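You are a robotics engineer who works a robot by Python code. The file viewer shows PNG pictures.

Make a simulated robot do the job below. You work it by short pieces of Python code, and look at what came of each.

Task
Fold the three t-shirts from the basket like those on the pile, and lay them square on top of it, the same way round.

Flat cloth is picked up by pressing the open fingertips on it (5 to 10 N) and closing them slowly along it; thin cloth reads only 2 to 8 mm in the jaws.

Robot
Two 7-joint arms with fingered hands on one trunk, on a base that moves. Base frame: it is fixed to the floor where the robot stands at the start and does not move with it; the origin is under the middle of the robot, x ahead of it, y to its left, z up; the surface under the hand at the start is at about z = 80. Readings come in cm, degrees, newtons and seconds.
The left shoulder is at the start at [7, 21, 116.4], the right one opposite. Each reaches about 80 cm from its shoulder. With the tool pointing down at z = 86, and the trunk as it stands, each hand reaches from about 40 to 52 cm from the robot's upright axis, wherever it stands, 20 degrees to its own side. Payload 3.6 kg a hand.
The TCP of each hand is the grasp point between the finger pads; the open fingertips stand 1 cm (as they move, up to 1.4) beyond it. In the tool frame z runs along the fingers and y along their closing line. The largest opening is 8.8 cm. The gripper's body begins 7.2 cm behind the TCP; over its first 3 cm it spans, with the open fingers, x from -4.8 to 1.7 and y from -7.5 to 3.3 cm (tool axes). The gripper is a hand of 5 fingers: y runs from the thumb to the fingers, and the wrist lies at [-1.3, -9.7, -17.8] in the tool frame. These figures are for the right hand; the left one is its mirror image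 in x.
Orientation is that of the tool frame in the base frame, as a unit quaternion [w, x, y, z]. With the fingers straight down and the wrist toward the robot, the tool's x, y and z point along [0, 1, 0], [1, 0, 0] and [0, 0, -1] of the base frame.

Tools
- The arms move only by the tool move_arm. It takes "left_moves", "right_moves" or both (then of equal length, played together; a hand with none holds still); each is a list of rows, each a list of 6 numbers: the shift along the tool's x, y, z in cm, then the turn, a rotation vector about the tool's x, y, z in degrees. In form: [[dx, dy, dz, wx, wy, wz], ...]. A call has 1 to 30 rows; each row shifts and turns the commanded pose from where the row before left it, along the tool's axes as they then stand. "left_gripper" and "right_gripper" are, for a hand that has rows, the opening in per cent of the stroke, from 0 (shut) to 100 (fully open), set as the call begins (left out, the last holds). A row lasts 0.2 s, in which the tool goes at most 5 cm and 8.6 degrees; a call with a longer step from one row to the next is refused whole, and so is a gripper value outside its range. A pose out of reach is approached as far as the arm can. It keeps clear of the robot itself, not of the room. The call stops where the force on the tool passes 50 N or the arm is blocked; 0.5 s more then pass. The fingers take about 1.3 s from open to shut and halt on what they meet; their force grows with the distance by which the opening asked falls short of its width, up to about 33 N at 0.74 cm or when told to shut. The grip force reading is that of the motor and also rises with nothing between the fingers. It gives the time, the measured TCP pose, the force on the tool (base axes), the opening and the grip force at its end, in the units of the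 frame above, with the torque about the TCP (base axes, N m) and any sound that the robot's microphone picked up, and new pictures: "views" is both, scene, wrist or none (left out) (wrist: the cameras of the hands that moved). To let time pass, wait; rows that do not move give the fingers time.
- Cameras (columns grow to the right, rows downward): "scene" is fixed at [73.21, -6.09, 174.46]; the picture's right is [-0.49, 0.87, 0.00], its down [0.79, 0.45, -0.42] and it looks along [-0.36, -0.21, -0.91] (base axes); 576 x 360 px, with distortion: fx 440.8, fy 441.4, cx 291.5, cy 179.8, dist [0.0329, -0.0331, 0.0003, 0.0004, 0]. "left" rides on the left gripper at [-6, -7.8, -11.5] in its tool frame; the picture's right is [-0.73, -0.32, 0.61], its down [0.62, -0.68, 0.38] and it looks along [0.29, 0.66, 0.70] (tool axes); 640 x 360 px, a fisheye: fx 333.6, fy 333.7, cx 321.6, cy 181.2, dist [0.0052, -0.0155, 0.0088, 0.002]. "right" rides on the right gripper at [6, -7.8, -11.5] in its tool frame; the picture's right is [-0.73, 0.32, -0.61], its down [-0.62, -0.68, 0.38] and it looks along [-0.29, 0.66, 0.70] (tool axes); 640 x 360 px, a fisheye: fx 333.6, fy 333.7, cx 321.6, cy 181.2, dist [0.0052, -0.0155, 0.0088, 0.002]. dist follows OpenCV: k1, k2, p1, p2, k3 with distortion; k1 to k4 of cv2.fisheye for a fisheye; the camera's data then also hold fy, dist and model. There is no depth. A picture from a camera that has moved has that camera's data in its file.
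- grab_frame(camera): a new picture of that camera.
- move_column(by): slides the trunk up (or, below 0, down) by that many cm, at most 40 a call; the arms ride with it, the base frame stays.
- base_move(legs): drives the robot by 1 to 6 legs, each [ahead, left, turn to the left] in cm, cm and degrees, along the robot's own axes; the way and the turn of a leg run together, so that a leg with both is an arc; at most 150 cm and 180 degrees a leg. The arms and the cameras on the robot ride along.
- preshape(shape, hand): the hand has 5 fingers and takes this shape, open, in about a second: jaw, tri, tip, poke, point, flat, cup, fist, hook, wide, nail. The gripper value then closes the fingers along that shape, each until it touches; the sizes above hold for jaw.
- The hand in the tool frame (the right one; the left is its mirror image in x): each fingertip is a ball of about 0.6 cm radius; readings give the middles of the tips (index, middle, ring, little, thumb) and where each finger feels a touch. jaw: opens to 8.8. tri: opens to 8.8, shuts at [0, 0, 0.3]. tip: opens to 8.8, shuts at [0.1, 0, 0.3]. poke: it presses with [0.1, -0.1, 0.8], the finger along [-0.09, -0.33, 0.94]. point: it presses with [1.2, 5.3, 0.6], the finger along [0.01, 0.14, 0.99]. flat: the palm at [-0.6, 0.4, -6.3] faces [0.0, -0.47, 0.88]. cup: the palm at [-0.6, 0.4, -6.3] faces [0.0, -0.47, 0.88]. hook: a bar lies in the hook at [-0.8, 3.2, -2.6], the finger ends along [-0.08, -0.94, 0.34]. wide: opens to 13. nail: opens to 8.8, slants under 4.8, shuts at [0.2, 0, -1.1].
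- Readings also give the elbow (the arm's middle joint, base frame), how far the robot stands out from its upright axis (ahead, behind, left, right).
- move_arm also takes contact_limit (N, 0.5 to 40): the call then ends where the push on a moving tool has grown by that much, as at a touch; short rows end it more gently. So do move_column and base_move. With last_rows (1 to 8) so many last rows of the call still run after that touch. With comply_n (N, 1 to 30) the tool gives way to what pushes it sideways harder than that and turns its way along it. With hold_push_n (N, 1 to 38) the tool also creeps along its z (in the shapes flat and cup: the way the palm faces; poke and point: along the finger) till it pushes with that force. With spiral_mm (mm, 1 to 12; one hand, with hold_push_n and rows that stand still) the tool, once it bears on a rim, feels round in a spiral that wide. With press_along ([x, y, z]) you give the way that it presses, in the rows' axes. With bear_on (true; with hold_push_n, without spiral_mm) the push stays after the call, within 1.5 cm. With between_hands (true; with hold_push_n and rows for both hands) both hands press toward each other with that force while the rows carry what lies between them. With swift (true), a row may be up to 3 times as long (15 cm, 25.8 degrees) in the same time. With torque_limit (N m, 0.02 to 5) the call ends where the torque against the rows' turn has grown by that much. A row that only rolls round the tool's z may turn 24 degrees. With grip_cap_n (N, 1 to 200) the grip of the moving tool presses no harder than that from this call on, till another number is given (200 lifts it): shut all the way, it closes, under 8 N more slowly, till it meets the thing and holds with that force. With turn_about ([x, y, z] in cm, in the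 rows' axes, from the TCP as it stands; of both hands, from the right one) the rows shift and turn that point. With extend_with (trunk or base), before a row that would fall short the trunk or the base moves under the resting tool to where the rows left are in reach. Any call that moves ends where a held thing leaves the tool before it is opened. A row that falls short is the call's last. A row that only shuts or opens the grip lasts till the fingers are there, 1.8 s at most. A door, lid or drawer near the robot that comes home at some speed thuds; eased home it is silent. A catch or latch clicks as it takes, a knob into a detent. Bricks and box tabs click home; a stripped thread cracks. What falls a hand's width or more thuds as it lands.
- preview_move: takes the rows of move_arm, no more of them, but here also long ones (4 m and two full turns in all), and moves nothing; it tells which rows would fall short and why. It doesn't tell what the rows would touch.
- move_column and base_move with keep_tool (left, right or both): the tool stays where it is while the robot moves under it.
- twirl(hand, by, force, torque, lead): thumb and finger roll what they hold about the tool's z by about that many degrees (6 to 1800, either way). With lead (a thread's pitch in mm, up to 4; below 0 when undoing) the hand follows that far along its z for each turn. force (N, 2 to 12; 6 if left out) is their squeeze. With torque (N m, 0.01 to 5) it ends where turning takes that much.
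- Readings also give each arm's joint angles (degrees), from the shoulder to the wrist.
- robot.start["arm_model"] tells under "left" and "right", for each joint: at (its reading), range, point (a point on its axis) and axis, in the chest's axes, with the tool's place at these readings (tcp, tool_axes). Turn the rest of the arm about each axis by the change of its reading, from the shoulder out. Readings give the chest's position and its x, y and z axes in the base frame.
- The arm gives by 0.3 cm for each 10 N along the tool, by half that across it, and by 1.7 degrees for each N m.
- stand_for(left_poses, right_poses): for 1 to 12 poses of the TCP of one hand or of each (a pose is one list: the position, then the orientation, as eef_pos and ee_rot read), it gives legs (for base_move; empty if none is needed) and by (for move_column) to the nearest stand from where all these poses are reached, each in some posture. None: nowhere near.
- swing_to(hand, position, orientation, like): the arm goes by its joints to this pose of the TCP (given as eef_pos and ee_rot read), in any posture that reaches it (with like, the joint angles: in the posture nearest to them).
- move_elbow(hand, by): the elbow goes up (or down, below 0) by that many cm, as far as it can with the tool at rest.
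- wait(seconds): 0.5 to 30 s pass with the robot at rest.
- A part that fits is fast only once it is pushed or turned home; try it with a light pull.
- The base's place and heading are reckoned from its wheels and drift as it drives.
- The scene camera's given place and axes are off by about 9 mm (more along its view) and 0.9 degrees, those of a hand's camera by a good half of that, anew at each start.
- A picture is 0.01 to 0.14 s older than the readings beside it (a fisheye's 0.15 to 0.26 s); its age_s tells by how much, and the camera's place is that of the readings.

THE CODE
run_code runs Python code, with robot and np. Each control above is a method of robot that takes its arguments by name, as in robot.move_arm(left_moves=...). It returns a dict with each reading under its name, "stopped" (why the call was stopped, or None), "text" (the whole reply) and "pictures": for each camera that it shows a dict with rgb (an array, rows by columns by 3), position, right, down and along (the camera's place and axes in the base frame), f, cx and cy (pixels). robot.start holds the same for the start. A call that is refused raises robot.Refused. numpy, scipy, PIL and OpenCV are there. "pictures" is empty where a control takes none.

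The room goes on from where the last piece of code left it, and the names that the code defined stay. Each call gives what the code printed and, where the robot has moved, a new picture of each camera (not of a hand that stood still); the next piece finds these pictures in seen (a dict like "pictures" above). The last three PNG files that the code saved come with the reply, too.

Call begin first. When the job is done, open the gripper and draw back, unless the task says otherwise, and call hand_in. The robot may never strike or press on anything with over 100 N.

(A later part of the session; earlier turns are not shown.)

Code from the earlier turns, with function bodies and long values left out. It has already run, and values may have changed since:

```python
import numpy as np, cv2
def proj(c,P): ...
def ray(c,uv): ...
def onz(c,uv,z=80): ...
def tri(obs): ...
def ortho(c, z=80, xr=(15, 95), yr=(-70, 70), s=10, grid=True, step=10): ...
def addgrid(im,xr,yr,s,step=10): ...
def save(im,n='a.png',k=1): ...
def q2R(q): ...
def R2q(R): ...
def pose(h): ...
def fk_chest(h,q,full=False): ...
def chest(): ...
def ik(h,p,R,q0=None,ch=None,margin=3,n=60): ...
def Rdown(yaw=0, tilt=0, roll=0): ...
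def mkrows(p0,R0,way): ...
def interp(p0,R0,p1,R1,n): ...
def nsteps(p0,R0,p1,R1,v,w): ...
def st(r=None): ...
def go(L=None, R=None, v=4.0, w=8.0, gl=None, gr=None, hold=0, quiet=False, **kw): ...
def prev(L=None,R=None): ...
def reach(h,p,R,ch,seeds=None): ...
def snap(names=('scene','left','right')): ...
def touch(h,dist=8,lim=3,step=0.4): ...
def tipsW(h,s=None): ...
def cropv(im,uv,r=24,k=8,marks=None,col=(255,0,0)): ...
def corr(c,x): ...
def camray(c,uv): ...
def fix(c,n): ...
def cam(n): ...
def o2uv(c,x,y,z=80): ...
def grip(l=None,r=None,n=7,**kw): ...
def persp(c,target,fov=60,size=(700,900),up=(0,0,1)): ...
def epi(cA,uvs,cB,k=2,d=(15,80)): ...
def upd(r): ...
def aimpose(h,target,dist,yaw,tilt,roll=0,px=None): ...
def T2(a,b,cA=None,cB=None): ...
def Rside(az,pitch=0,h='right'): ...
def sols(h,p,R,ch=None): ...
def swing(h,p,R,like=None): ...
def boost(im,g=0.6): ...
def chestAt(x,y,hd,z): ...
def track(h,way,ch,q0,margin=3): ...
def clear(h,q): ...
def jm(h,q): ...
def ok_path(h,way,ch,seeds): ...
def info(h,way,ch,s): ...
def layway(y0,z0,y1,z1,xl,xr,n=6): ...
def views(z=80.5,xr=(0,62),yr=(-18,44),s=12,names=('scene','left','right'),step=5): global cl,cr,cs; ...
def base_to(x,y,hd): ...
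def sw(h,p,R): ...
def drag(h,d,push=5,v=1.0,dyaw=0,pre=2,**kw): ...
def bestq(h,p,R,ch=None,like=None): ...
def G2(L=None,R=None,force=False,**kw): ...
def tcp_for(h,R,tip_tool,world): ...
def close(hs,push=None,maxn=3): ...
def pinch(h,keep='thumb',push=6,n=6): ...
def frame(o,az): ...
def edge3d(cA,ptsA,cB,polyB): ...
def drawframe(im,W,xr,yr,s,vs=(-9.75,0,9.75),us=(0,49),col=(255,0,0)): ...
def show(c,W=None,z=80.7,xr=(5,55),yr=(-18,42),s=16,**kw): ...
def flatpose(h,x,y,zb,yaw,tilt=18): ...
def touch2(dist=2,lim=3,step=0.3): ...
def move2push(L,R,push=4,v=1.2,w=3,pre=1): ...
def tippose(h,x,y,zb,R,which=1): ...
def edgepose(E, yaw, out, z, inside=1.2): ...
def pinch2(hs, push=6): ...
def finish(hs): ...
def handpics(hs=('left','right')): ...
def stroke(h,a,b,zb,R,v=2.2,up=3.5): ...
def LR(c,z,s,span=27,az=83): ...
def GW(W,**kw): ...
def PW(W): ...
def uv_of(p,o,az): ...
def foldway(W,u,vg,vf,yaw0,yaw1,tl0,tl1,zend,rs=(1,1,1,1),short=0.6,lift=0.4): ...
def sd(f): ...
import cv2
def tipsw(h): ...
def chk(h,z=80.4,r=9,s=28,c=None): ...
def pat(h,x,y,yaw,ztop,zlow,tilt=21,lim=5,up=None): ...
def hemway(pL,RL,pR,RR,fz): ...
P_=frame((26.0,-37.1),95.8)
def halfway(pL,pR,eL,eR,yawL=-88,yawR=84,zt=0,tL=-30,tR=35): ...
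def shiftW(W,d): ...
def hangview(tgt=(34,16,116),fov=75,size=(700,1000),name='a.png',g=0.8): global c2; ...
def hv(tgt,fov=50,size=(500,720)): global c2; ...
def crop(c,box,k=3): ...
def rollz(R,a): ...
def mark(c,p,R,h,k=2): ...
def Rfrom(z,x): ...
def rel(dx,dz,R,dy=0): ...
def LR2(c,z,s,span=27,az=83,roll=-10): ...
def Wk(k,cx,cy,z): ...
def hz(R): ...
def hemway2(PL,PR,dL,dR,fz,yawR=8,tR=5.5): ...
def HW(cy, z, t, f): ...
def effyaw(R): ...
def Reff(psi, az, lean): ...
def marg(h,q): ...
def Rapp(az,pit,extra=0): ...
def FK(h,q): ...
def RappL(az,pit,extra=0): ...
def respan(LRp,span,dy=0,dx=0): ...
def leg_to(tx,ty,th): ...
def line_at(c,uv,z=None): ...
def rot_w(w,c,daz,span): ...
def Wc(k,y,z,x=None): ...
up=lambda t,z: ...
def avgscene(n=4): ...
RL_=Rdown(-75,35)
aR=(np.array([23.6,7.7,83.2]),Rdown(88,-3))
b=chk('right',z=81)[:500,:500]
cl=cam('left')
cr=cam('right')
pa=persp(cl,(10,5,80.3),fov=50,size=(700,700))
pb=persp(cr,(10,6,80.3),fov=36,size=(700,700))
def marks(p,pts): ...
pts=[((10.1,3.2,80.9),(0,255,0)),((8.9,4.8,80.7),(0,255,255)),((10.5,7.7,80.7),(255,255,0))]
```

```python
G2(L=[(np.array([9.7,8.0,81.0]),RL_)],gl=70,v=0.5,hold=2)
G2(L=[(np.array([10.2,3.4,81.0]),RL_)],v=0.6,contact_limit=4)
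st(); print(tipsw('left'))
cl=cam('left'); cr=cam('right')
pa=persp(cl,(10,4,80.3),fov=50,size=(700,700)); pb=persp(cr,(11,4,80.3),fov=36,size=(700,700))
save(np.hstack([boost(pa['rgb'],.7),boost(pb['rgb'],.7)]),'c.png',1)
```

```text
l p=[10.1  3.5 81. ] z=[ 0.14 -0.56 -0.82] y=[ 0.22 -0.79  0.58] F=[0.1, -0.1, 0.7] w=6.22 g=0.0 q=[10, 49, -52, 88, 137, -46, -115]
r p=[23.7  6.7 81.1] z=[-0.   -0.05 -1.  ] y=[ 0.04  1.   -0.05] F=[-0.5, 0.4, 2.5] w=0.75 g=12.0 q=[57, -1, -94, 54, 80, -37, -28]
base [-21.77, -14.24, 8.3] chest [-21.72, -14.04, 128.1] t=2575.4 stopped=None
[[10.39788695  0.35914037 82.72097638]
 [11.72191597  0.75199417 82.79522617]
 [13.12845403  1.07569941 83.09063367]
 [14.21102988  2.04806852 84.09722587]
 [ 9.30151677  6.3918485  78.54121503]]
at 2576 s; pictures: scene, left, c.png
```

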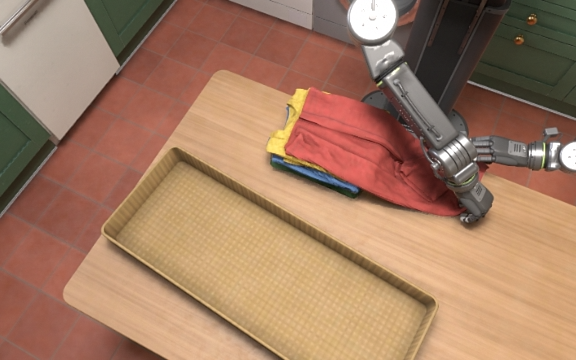

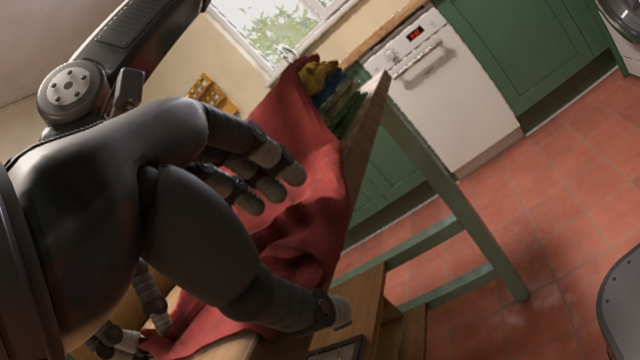

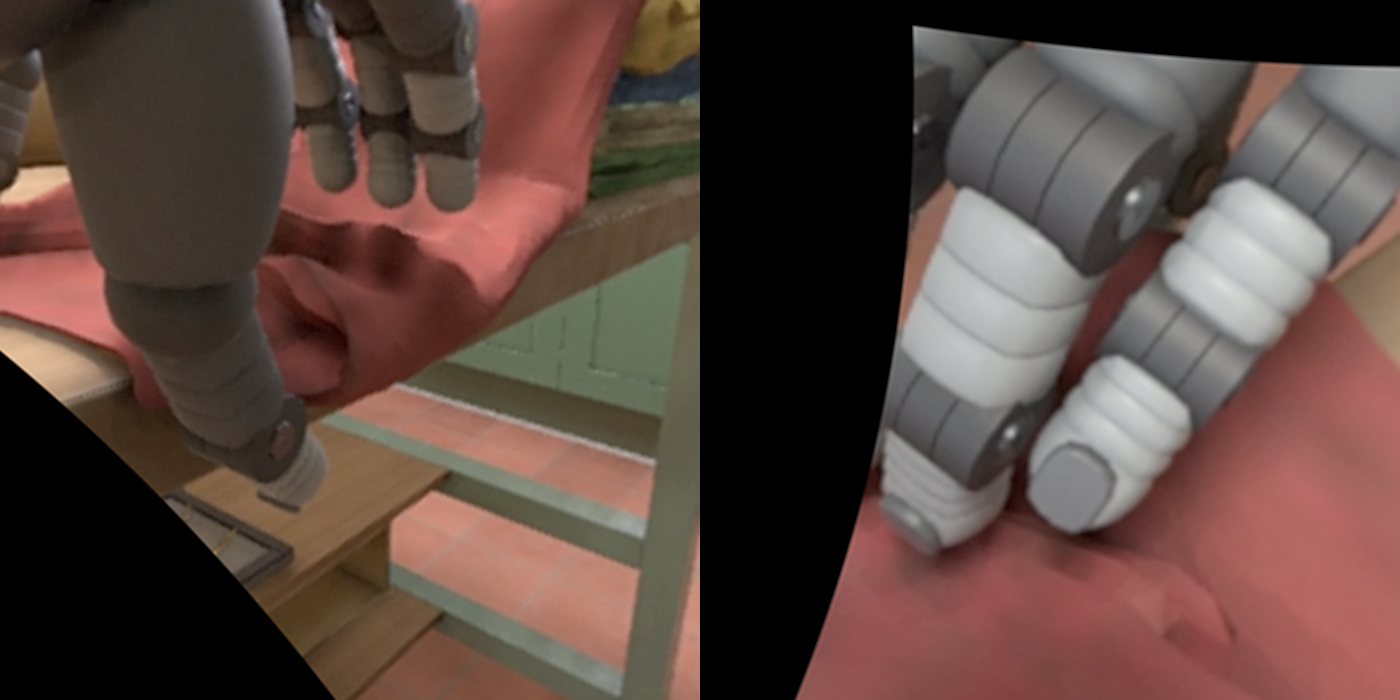

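```python
grip(l=40,n=3); 
im1=boost(persp(cam('left'),(10,4,80.3),fov=40,size=(600,600))['rgb'],.7)
grip(l=18,n=3)
grip(l=0,n=4,grip_cap_n=12); st()
im2=boost(persp(cam('left'),(10,4,80.3),fov=40,size=(600,600))['rgb'],.7)
save(np.hstack([im1,im2]),'c.png',1)
```

```text
l p=[10.1  3.5 81. ] z=[ 0.15 -0.56 -0.82] y=[ 0.22 -0.79  0.58] F=[0.3, -0.7, 0.7] w=0.43 g=11.5 q=[10, 49, -52, 88, 137, -46, -115]
r p=[23.7  6.7 81.1] z=[-0.   -0.05 -1.  ] y=[ 0.04  1.   -0.05] F=[-0.2, 0.7, 2.1] w=0.75 g=11.4 q=[57, -1, -94, 54, 80, -37, -28]
base [-21.77, -14.24, 8.3] chest [-21.73, -14.04, 128.1] t=2580.5 stopped=None
at 2581 s; pictures: scene, left, c.png
```

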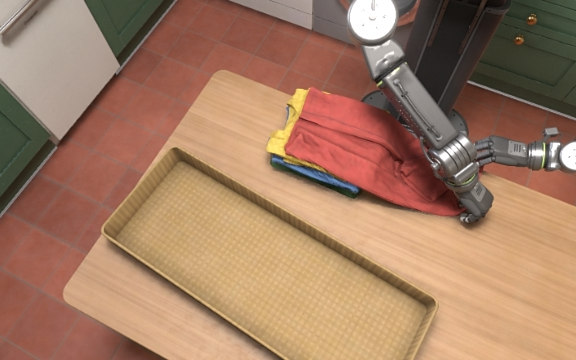

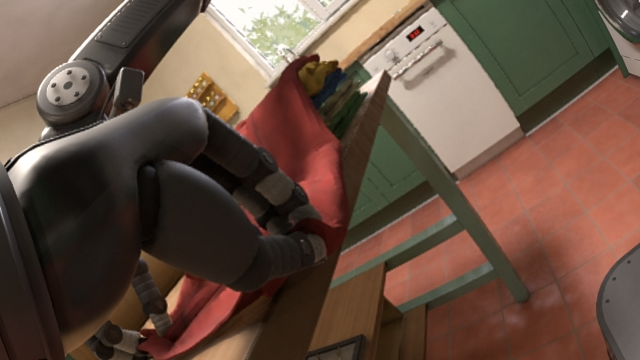

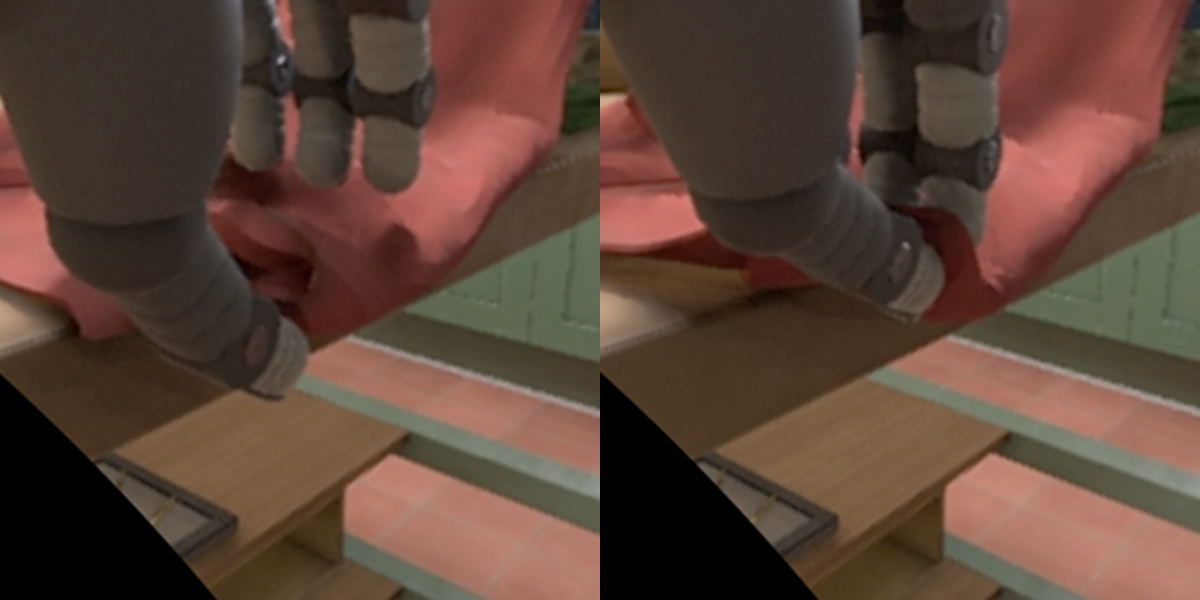

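```python
def HW2(cy,z,t,sp=7.05,dy=0.55,ox=-0.25):
    cx=26.0-(cy+37.1)*0.1016+ox
    return ((np.array([cx-sp,cy-dy,z]),Rdown(-85,-t*0.85)),(np.array([cx+sp,cy+dy,z]),Rdown(88,t)))
W0=[((np.array([10.3,3.3,83.]),RL_),(np.array([23.9,6.4,83.]),Rdown(88,-3))),((np.array([12.5,1.5,88.]),Rdown(-80,18)),(np.array([26.3,3.8,88.]),Rdown(88,3)))]
W1=[HW2(-3,96,14,dy=0.8),HW2(-9,100,22)]
print(prev(L=[w[0] for w in W0+W1],R=[w[1] for w in W0+W1]))
GW(W0,v=1.3,w=4); st()
save(handpics(),'c.png',2)
```

```text
every row is in reach
left fingertips at the last pose, as now bent (base frame): [[15.6, -10.3, 99.4], [17.0, -10.2, 99.4], [18.4, -9.8, 99.7], [19.6, -10.1, 100.7], [15.9, -9.1, 100.0]]
right fingertips at the last pose, as now bent (base frame): [[29.5, -7.7, 100.1], [30.9, -7.8, 100.1], [32.3, -8.3, 100.2], [33.6, -8.6, 101.2], [29.9, -9.1, 99.7]]
l p=[12.5  1.3 87.8] z=[ 0.05 -0.3  -0.95] y=[ 0.16 -0.94  0.31] F=[0.6, 0.2, -0.3] w=0.37 g=12.3 q=[35, 56, -72, 108, 107, -36, -71]
r p=[26.3  3.8 88.1] z=[ 0.01  0.05 -1.  ] y=[0.03 1.   0.05] F=[-0.3, -0.8, -0.8] w=0.42 g=11.8 q=[62, 10, -89, 70, 82, -39, -28]
base [-21.77, -14.24, 8.3] chest [-21.54, -13.92, 128.0] t=2582.6 stopped=None
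at 2583 s; pictures: scene, right, left, c.png
```

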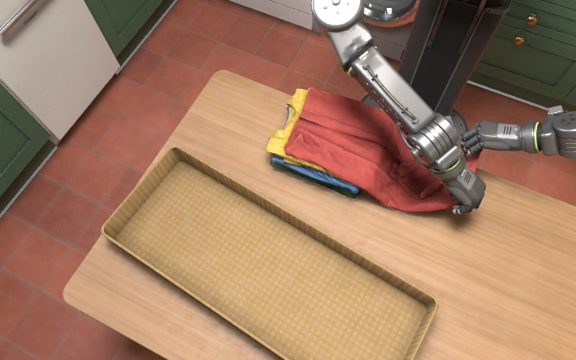

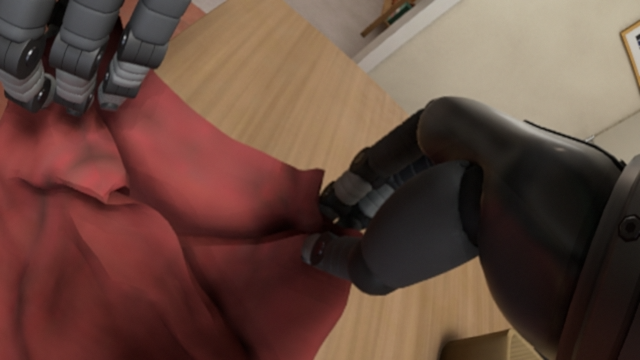

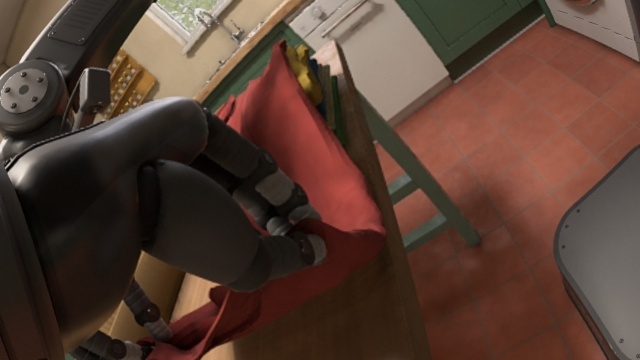

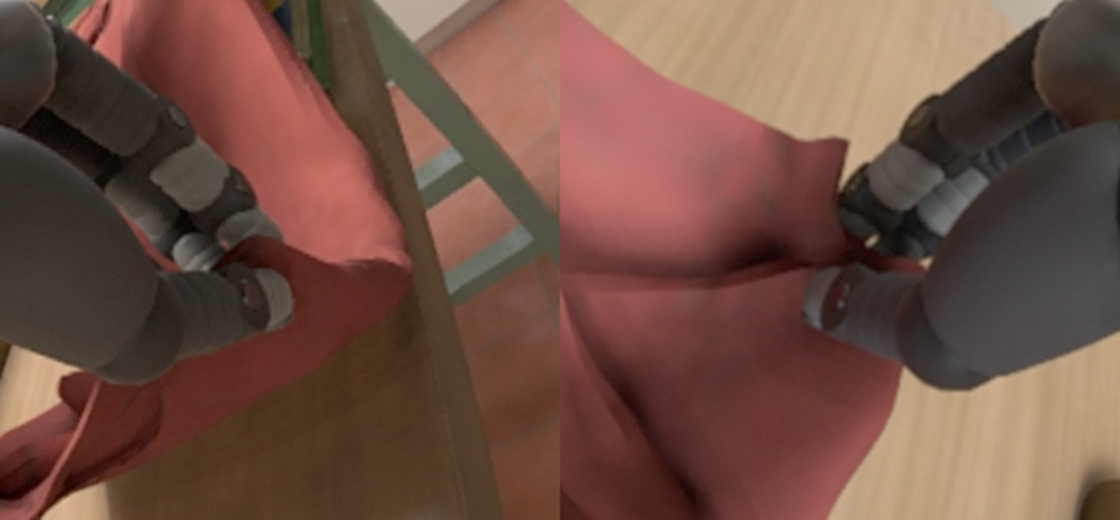

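```python
GW(W1,v=2.0,w=5); st()
c=avgscene(); save(c['rgb'][40:260,240:520],'sc.png',3)
save(handpics(),'c.png',2)
```

```text
l p=[16.  -9.6 99.9] z=[-0.03  0.32 -0.95] y=[ 0.08 -0.94 -0.32] F=[0.2, 0.2, -0.8] w=0.37 g=12.3 q=[79, 25, -93, 112, 80, -69, -6]
r p=[30.1 -8.6 99.9] z=[ 0.01  0.38 -0.93] y=[0.04 0.93 0.38] F=[-0.4, 0.4, -0.5] w=0.42 g=11.6 q=[58, 39, -71, 92, 107, -41, -50]
base [-21.77, -14.24, 8.3] chest [-21.64, -14.1, 127.85] t=2586.1 stopped=None
at 2586 s; pictures: scene, right, left, sc.png, c.png
```

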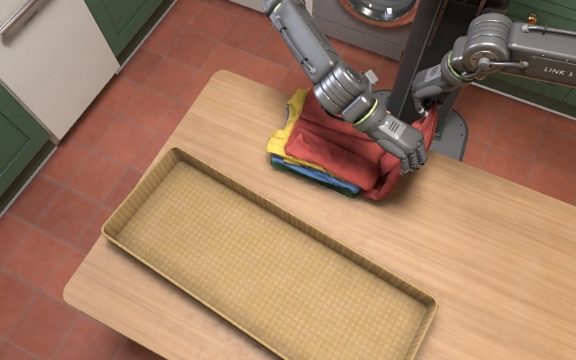

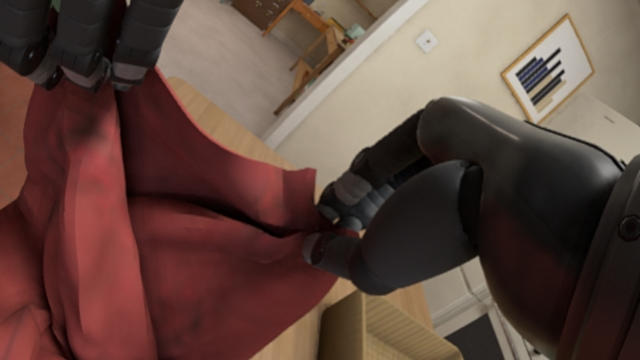

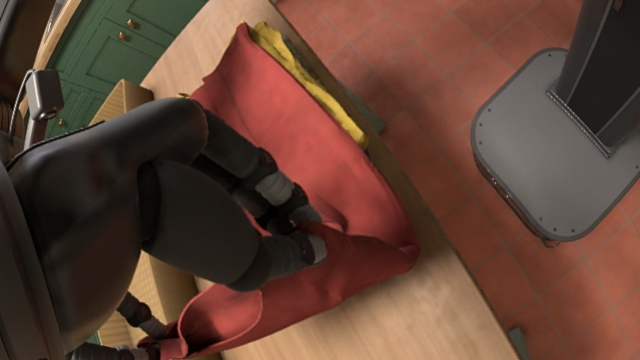

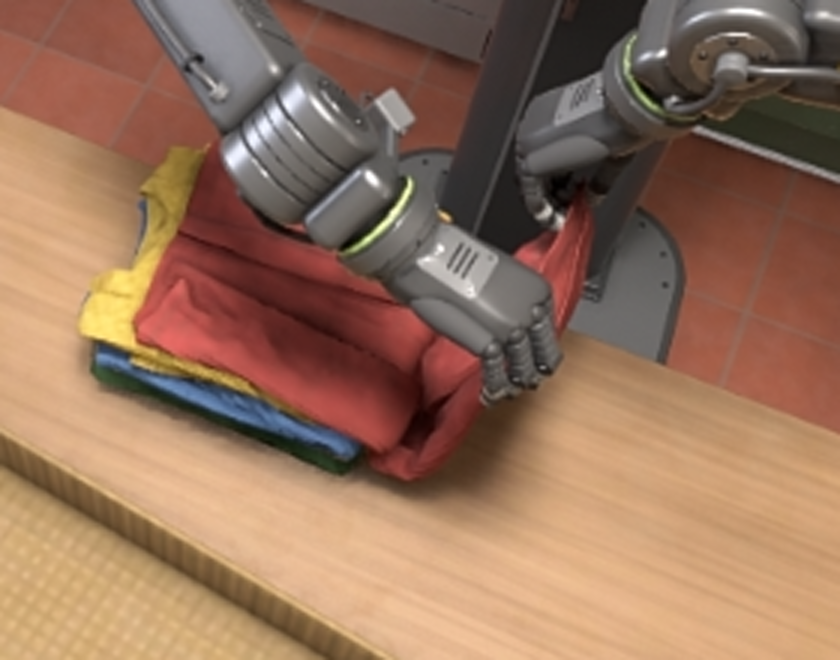

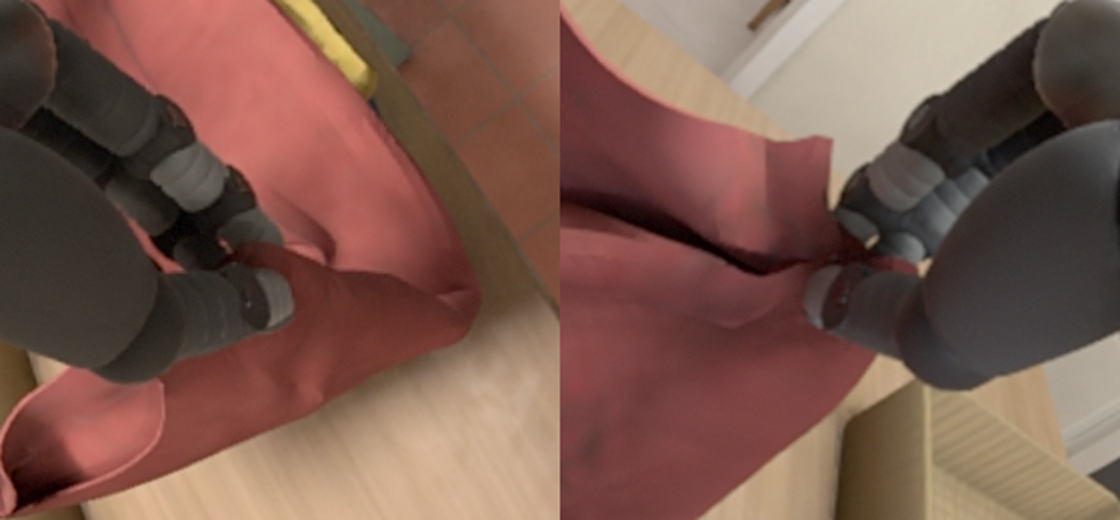

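```python
upd(robot.move_column(by=4.5))
base_to(-20.6,-27.0,8.0); st()
W2=[HW2(-28.5,100.5,33),HW2(-32.8,95.5,37),HW2(-34.6,92.8,39),HW2(-36.6,91,42)]
print(prev(L=[w[0] for w in W2],R=[w[1] for w in W2]))
c=avgscene(); save(c['rgb'][40:260,240:520],'sc.png',3)
save(handpics(),'c.png',2)
```

```text
l p=[ 17.2 -22.6 104.4] z=[-0.03  0.32 -0.95] y=[ 0.08 -0.94 -0.32] F=[-0.6, -0.2, 0.0] w=0.37 g=12.4 q=[79, 25, -93, 112, 80, -69, -6]
r p=[ 31.3 -21.8 104.4] z=[ 0.01  0.38 -0.93] y=[0.04 0.93 0.38] F=[-0.9, -1.0, -0.1] w=0.42 g=11.8 q=[58, 39, -71, 92, 107, -41, -50]
base [-21.09, -27.05, 8.0] chest [-20.29, -26.78, 132.25] t=2589.6 stopped=None
every row is in reach
left fingertips at the last pose, as now bent (base frame): [[18.3, -37.5, 90.4], [19.7, -37.4, 90.4], [21.1, -37.0, 90.8], [22.4, -37.7, 91.6], [18.7, -36.5, 91.2]]
right fingertips at the last pose, as now bent (base frame): [[32.3, -35.4, 91.2], [33.6, -35.3, 91.3], [35.0, -36.0, 91.1], [36.2, -36.6, 92.0], [32.6, -36.5, 90.5]]
at 2590 s; pictures: scene, right, left, sc.png, c.png
```

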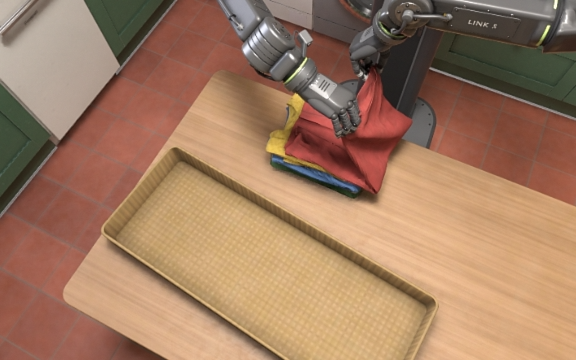

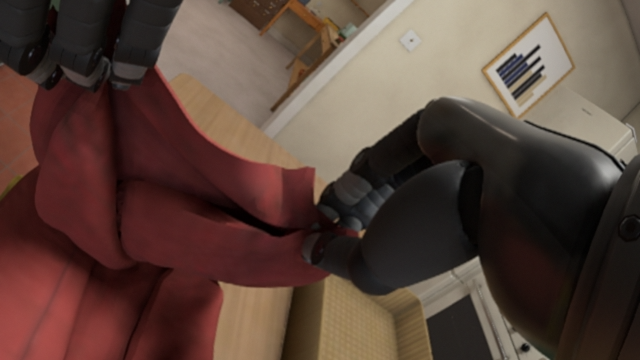

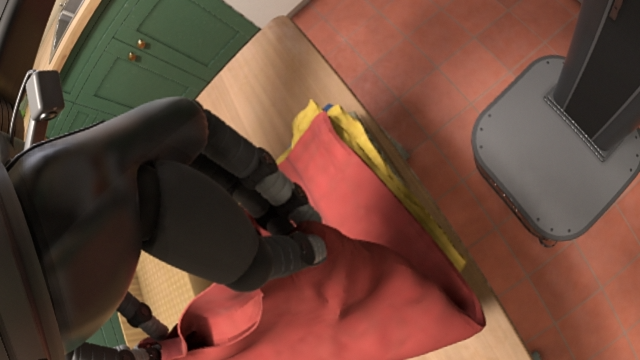

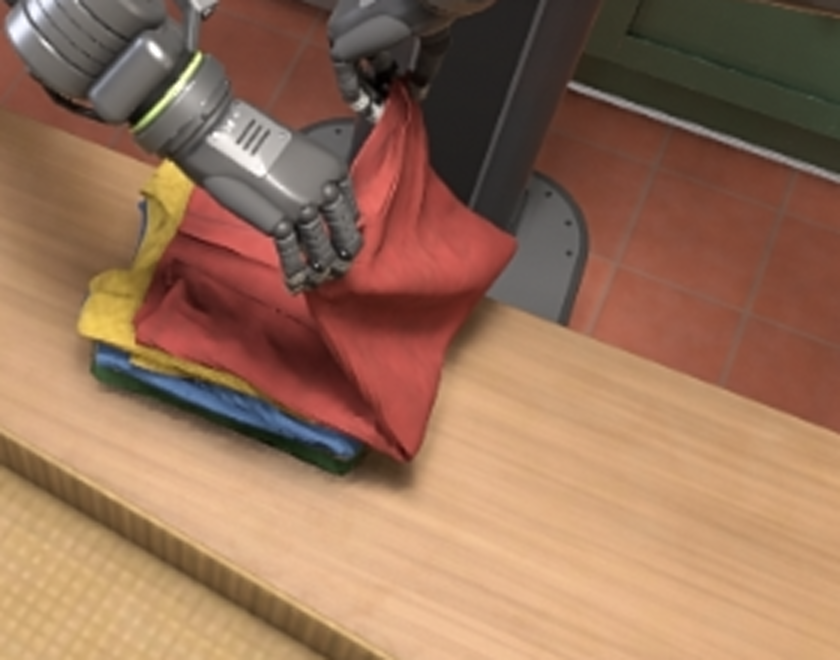

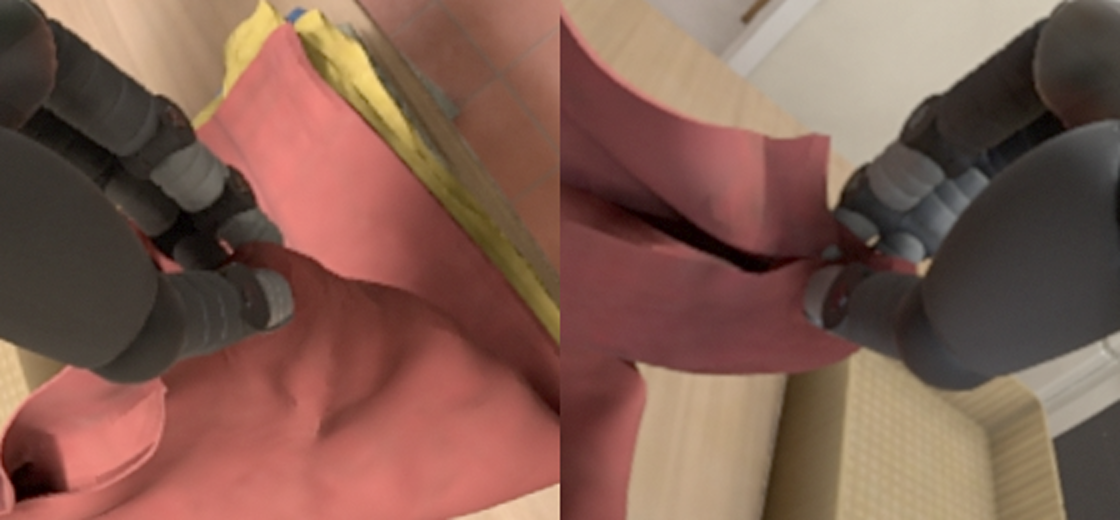

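```python
GW(W2[:2],v=1.3,w=4); st()
c=avgscene(); save(c['rgb'][40:260,220:500],'sc.png',3)
save(show(c,P_,z=90,xr=(8,42),yr=(-45,-5),s=22),'o.png',1)
```

```text
l p=[ 18.3 -33.4  95.5] z=[-0.04  0.52 -0.85] y=[ 0.08 -0.85 -0.52] F=[-0.2, 0.2, -0.6] w=0.36 g=11.4 q=[71, -5, -100, 81, 73, -73, -4]
r p=[ 32.2 -32.3  95.5] z=[ 0.02  0.6  -0.8 ] y=[0.03 0.8  0.6 ] F=[0.5, 0.8, 0.1] w=0.43 g=11.7 q=[35, 40, -51, 72, 133, -56, -96]
base [-21.09, -27.05, 8.0] chest [-20.3, -27.01, 132.24] t=2592.6 stopped=None
at 2593 s; pictures: scene, right, left, sc.png, o.png
```

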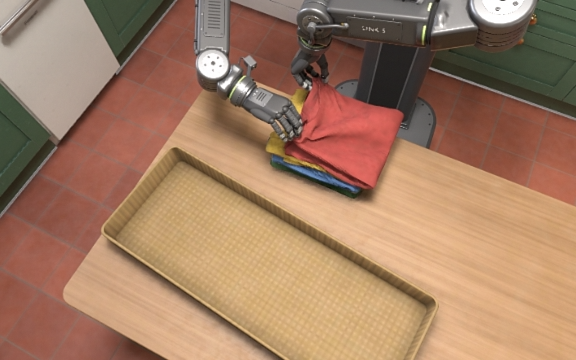

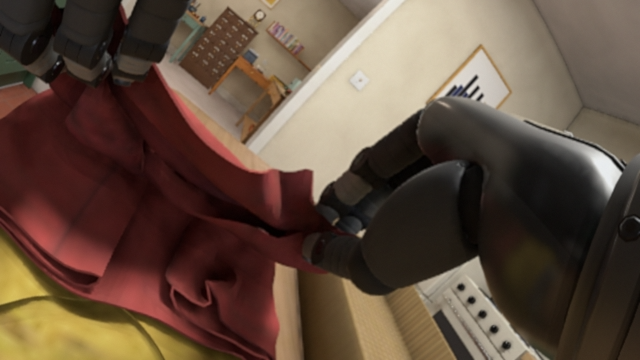

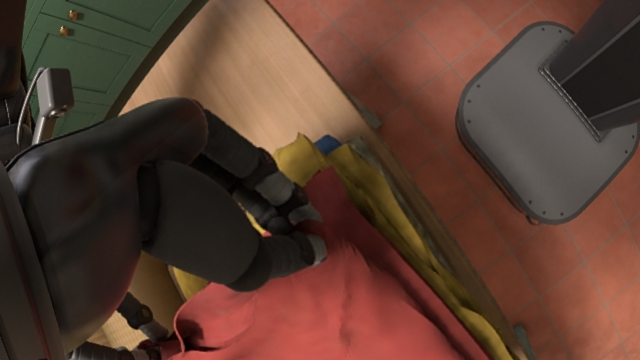

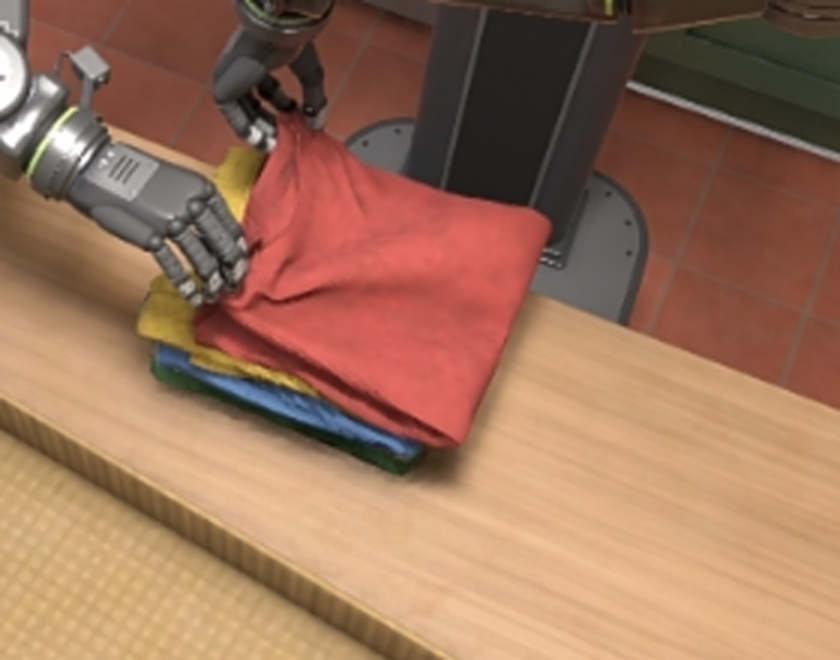

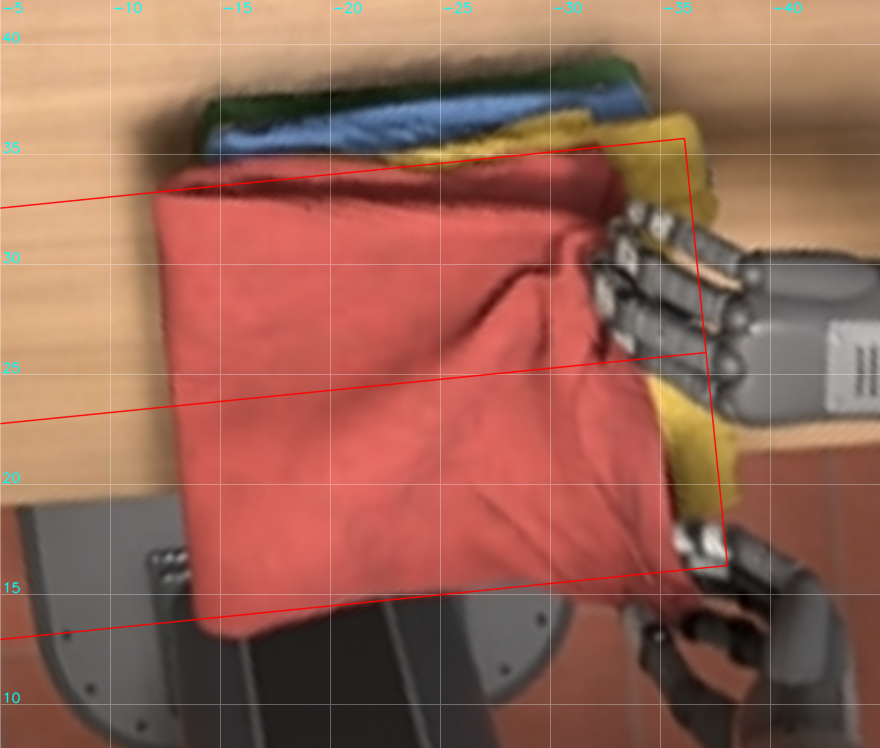

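```python
GW([HW2(-35.0,93.2,39,sp=7.2),HW2(-36.6,91.6,42,sp=7.3)],v=0.7,w=4); st()
c=avgscene(); save(c['rgb'][40:260,220:500],'sc.png',3)
save(show(c,P_,z=90,xr=(8,42),yr=(-45,-5),s=22),'o.png',1)
save(handpics(),'c.png',2)
```

```text
l p=[ 18.4 -37.   91.6] z=[-0.05  0.58 -0.81] y=[ 0.07 -0.81 -0.58] F=[0.5, 0.0, 0.2] w=0.36 g=12.4 q=[65, -16, -101, 63, 70, -75, -9]
r p=[ 33.1 -36.2  91.6] z=[ 0.03  0.67 -0.74] y=[0.02 0.74 0.67] F=[-0.8, 0.4, -0.2] w=0.43 g=12.1 q=[34, 34, -46, 51, 138, -70, -111]
base [-21.09, -27.05, 8.0] chest [-20.45, -27.08, 132.19] t=2595.5 stopped=None
at 2595 s; pictures: scene, right, left, sc.png, o.png, c.png
```

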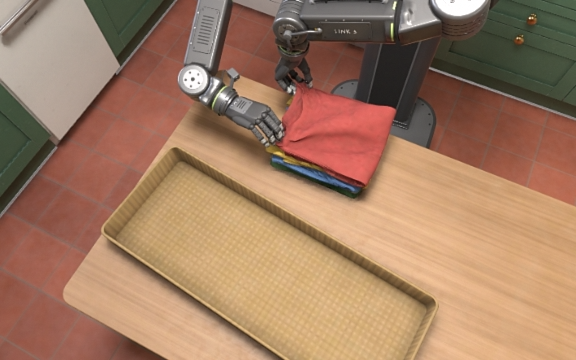

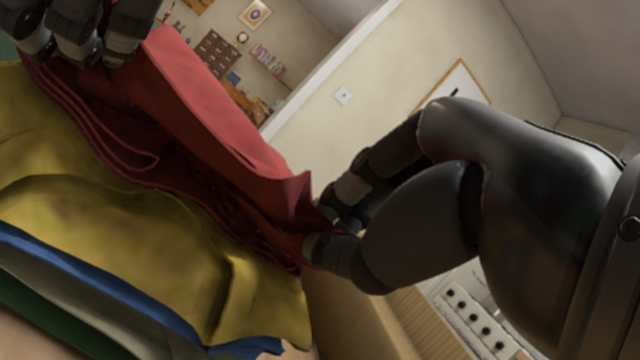

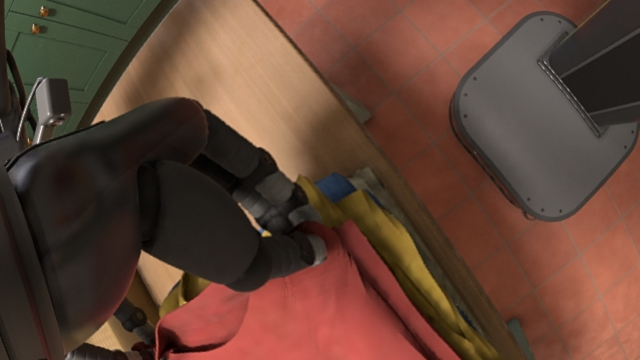

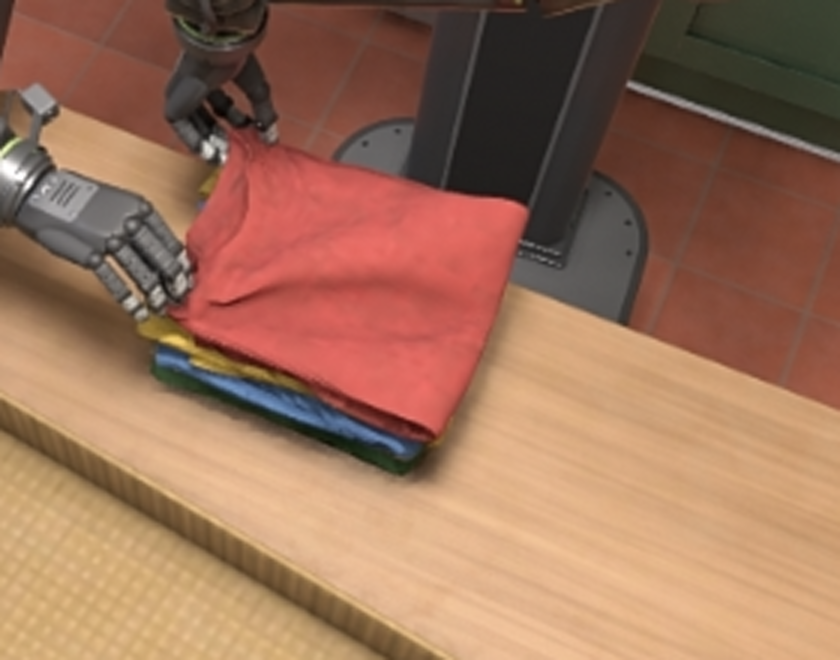

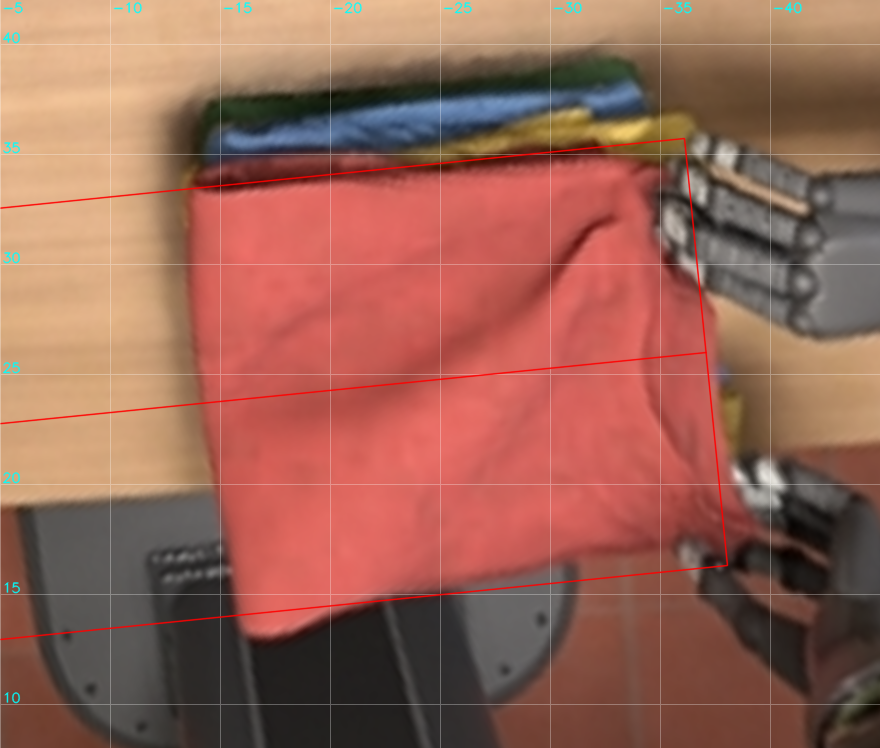

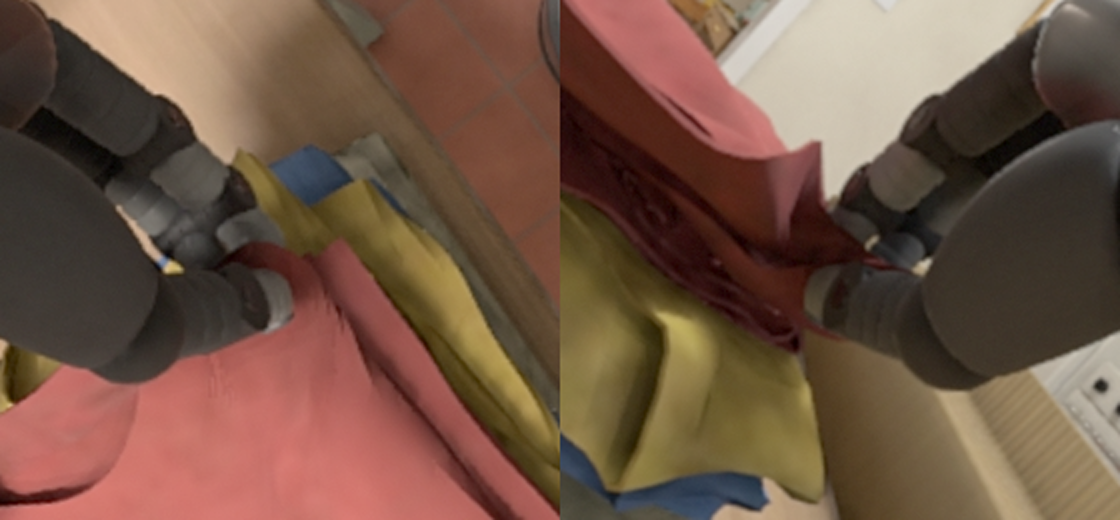

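```python
wf=HW2(-36.6,90.7,43,sp=7.35,dy=0.4)
GW([wf],v=0.4,w=4); st()
(pl,Rl),(pr,Rr)=wf
grip(l=28,r=30,n=5); st()
a=handpics()
G2(L=[(pl+[0,-2.5,0.3],Rl),(pl+[0,-5,1.5],Rl)],R=[(pr+[0,-2.5,0.3],Rr),(pr+[0,-5,1.5],Rr)],v=0.8,force=True); st()
save(np.vstack([a,handpics()]),'c.png',2)
c=avgscene(); save(c['rgb'][40:260,220:500],'sc.png',3)
```

```text
l p=[ 18.2 -37.   90.8] z=[-0.05  0.6  -0.8 ] y=[ 0.07 -0.8  -0.6 ] F=[-0.1, 0.4, -0.4] w=0.36 g=11.9 q=[64, -17, -102, 61, 69, -76, -10]
r p=[ 33.1 -36.2  90.7] z=[ 0.02  0.68 -0.73] y=[0.02 0.73 0.68] F=[-1.3, -0.3, 0.0] w=0.43 g=12.5 q=[34, 32, -46, 46, 138, -73, -113]
base [-21.09, -27.05, 8.0] chest [-20.45, -27.08, 132.19] t=2596.5 stopped=None
l p=[ 18.1 -37.   90.8] z=[-0.05  0.6  -0.8 ] y=[ 0.07 -0.8  -0.6 ] F=[-0.7, -0.4, 0.6] w=2.61 g=0.1 q=[64, -17, -102, 61, 69, -76, -10]
r p=[ 33.1 -36.2  90.7] z=[ 0.02  0.68 -0.73] y=[0.02 0.73 0.68] F=[0.1, 0.0, -0.8] w=2.71 g=0.0 q=[34, 32, -46, 46, 138, -73, -113]
base [-21.09, -27.05, 8.0] chest [-20.45, -27.09, 132.19] t=2598.7 stopped=None
left off by 3.4 cm 0.1 deg [ 18.4 -38.9  90.9]
right off by 2.9 cm 0.5 deg [ 33.1 -38.5  91. ]
l p=[ 18.4 -38.9  90.9] z=[-0.05  0.59 -0.8 ] y=[ 0.07 -0.8  -0.6 ] F=[-0.4, 0.0, -0.1] w=2.61 g=0.0 q=[63, -21, -101, 56, 69, -75, -11]
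r p=[ 33.1 -38.5  91. ] z=[ 0.03  0.68 -0.73] y=[0.03 0.73 0.68] F=[-0.9, 0.1, 0.6] w=2.71 g=0.2 q=[34, 34, -44, 46, 139, -75, -113]
base [-21.09, -27.05, 8.0] chest [-20.46, -27.12, 132.19] t=2600.0 stopped=None
at 2600 s; pictures: scene, right, left, c.png, sc.png
```

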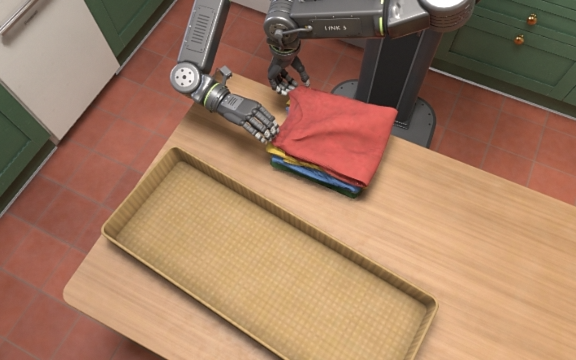

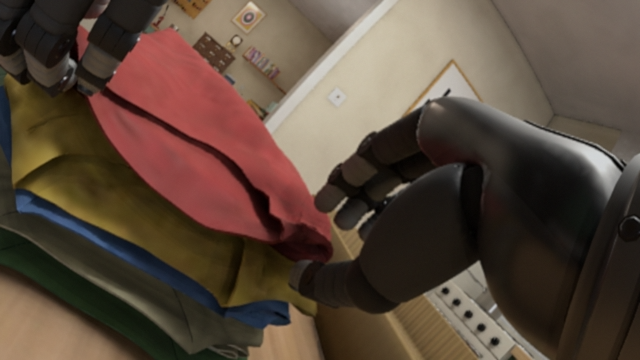

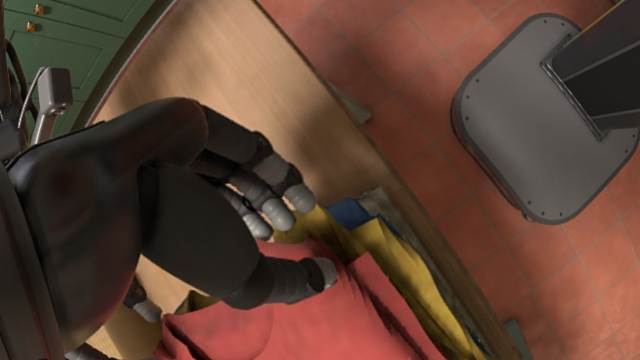

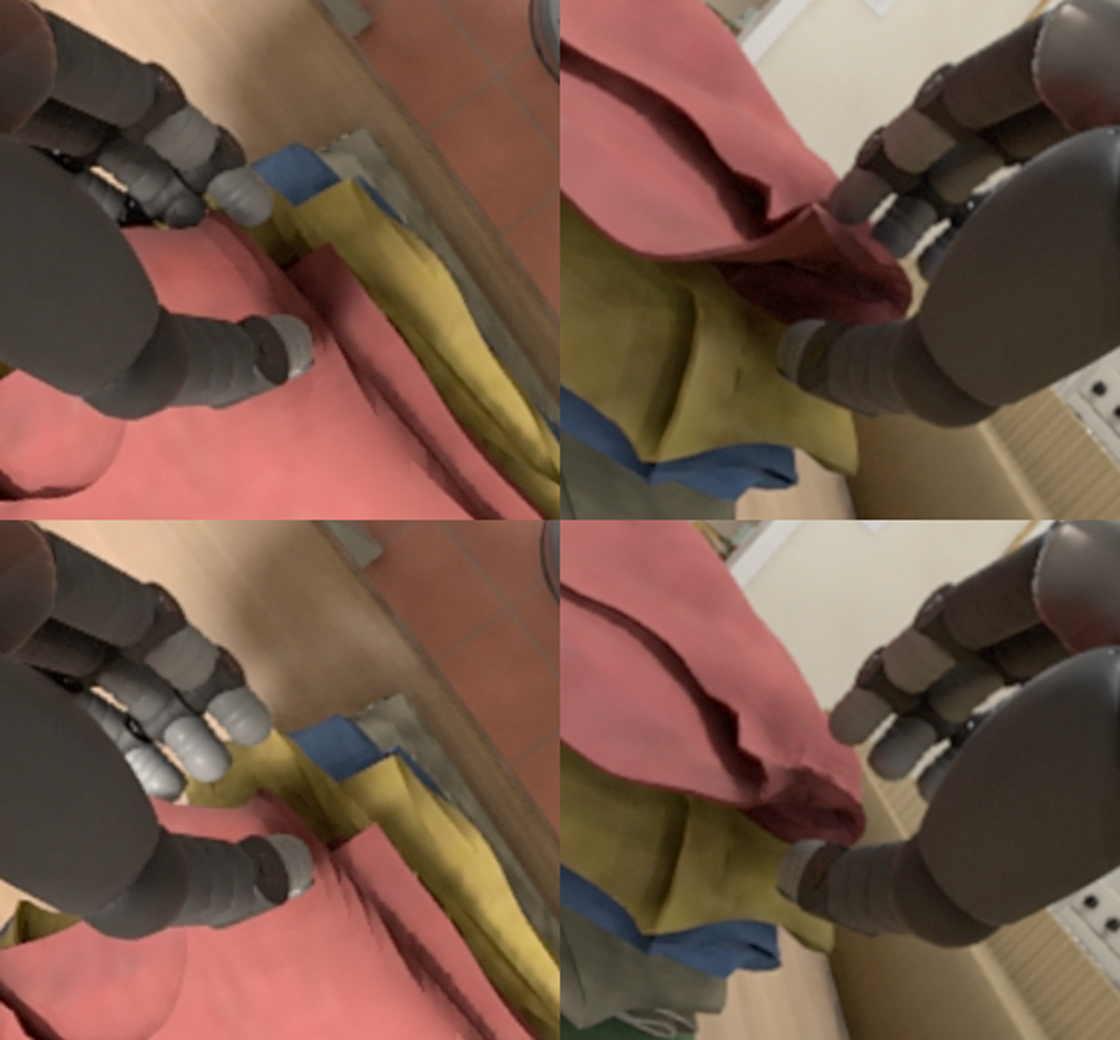

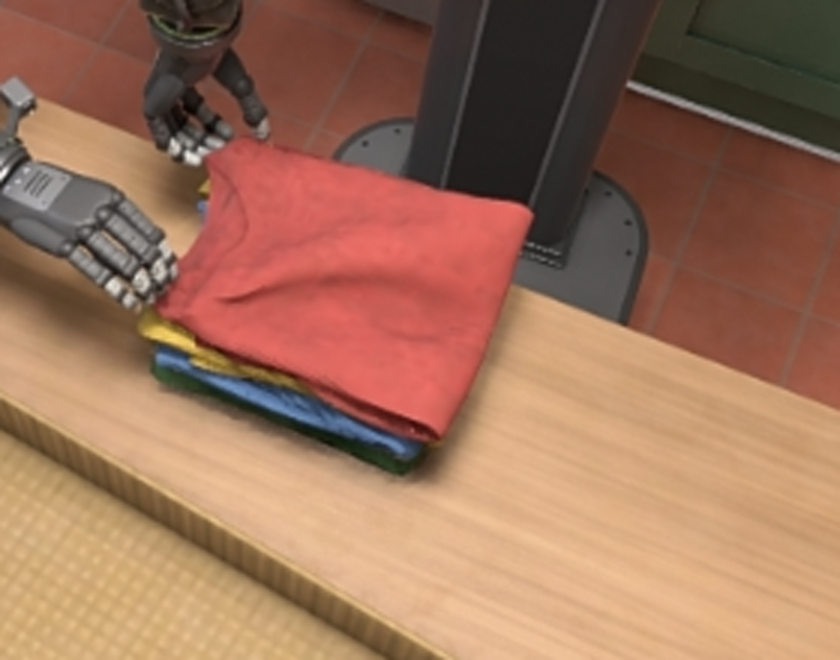

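```python
upd(robot.move_column(by=9)); st()
cl=cam('left'); cr=cam('right')
G2(L=[(np.array([16,-30,103.]),Rdown(-75,-15)),(np.array([12,-8,104.]),Rdown(-50,10))],R=[(np.array([28,-42,103.]),Rdown(75,30)),(np.array([16,-48,104.]),Rdown(50,15))],v=3.5)
st()
c=avgscene(); save(c['rgb'][60:220,240:440],'sc.png',5)
save(show(c,P_,z=90.5,xr=(8,42),yr=(-45,-5),s=22),'o.png',1)
```

```text
l p=[ 18.5 -38.9  99.1] z=[-0.05  0.59 -0.8 ] y=[ 0.07 -0.8  -0.6 ] F=[-0.5, 0.9, 0.4] w=2.61 g=0.0 q=[63, -21, -101, 56, 69, -76, -11]
r p=[ 33.  -38.5  99.2] z=[ 0.03  0.68 -0.73] y=[0.03 0.73 0.68] F=[-0.8, 0.1, -0.1] w=2.72 g=0.0 q=[34, 35, -46, 48, 141, -74, -114]
base [-21.09, -27.05, 8.0] chest [-20.51, -27.19, 140.15] t=2601.4 stopped=None
l p=[ 11.9  -8.  104.1] z=[ 0.11 -0.13 -0.98] y=[ 0.63 -0.75  0.17] F=[0.8, -0.3, 1.2] w=2.61 g=0.1 q=[47, 71, -89, 130, 37, -24, 19]
r p=[ 16.1 -48.1 104. ] z=[ 0.16  0.19 -0.97] y=[0.62 0.74 0.25] F=[-0.6, 0.3, -0.2] w=2.72 g=0.0 q=[-4, 91, -48, 128, 140, 7, -81]
base [-21.09, -27.05, 8.0] chest [-20.61, -26.98, 140.35] t=2604.5 stopped=None
at 2605 s; pictures: scene, right, left, sc.png, o.png
```

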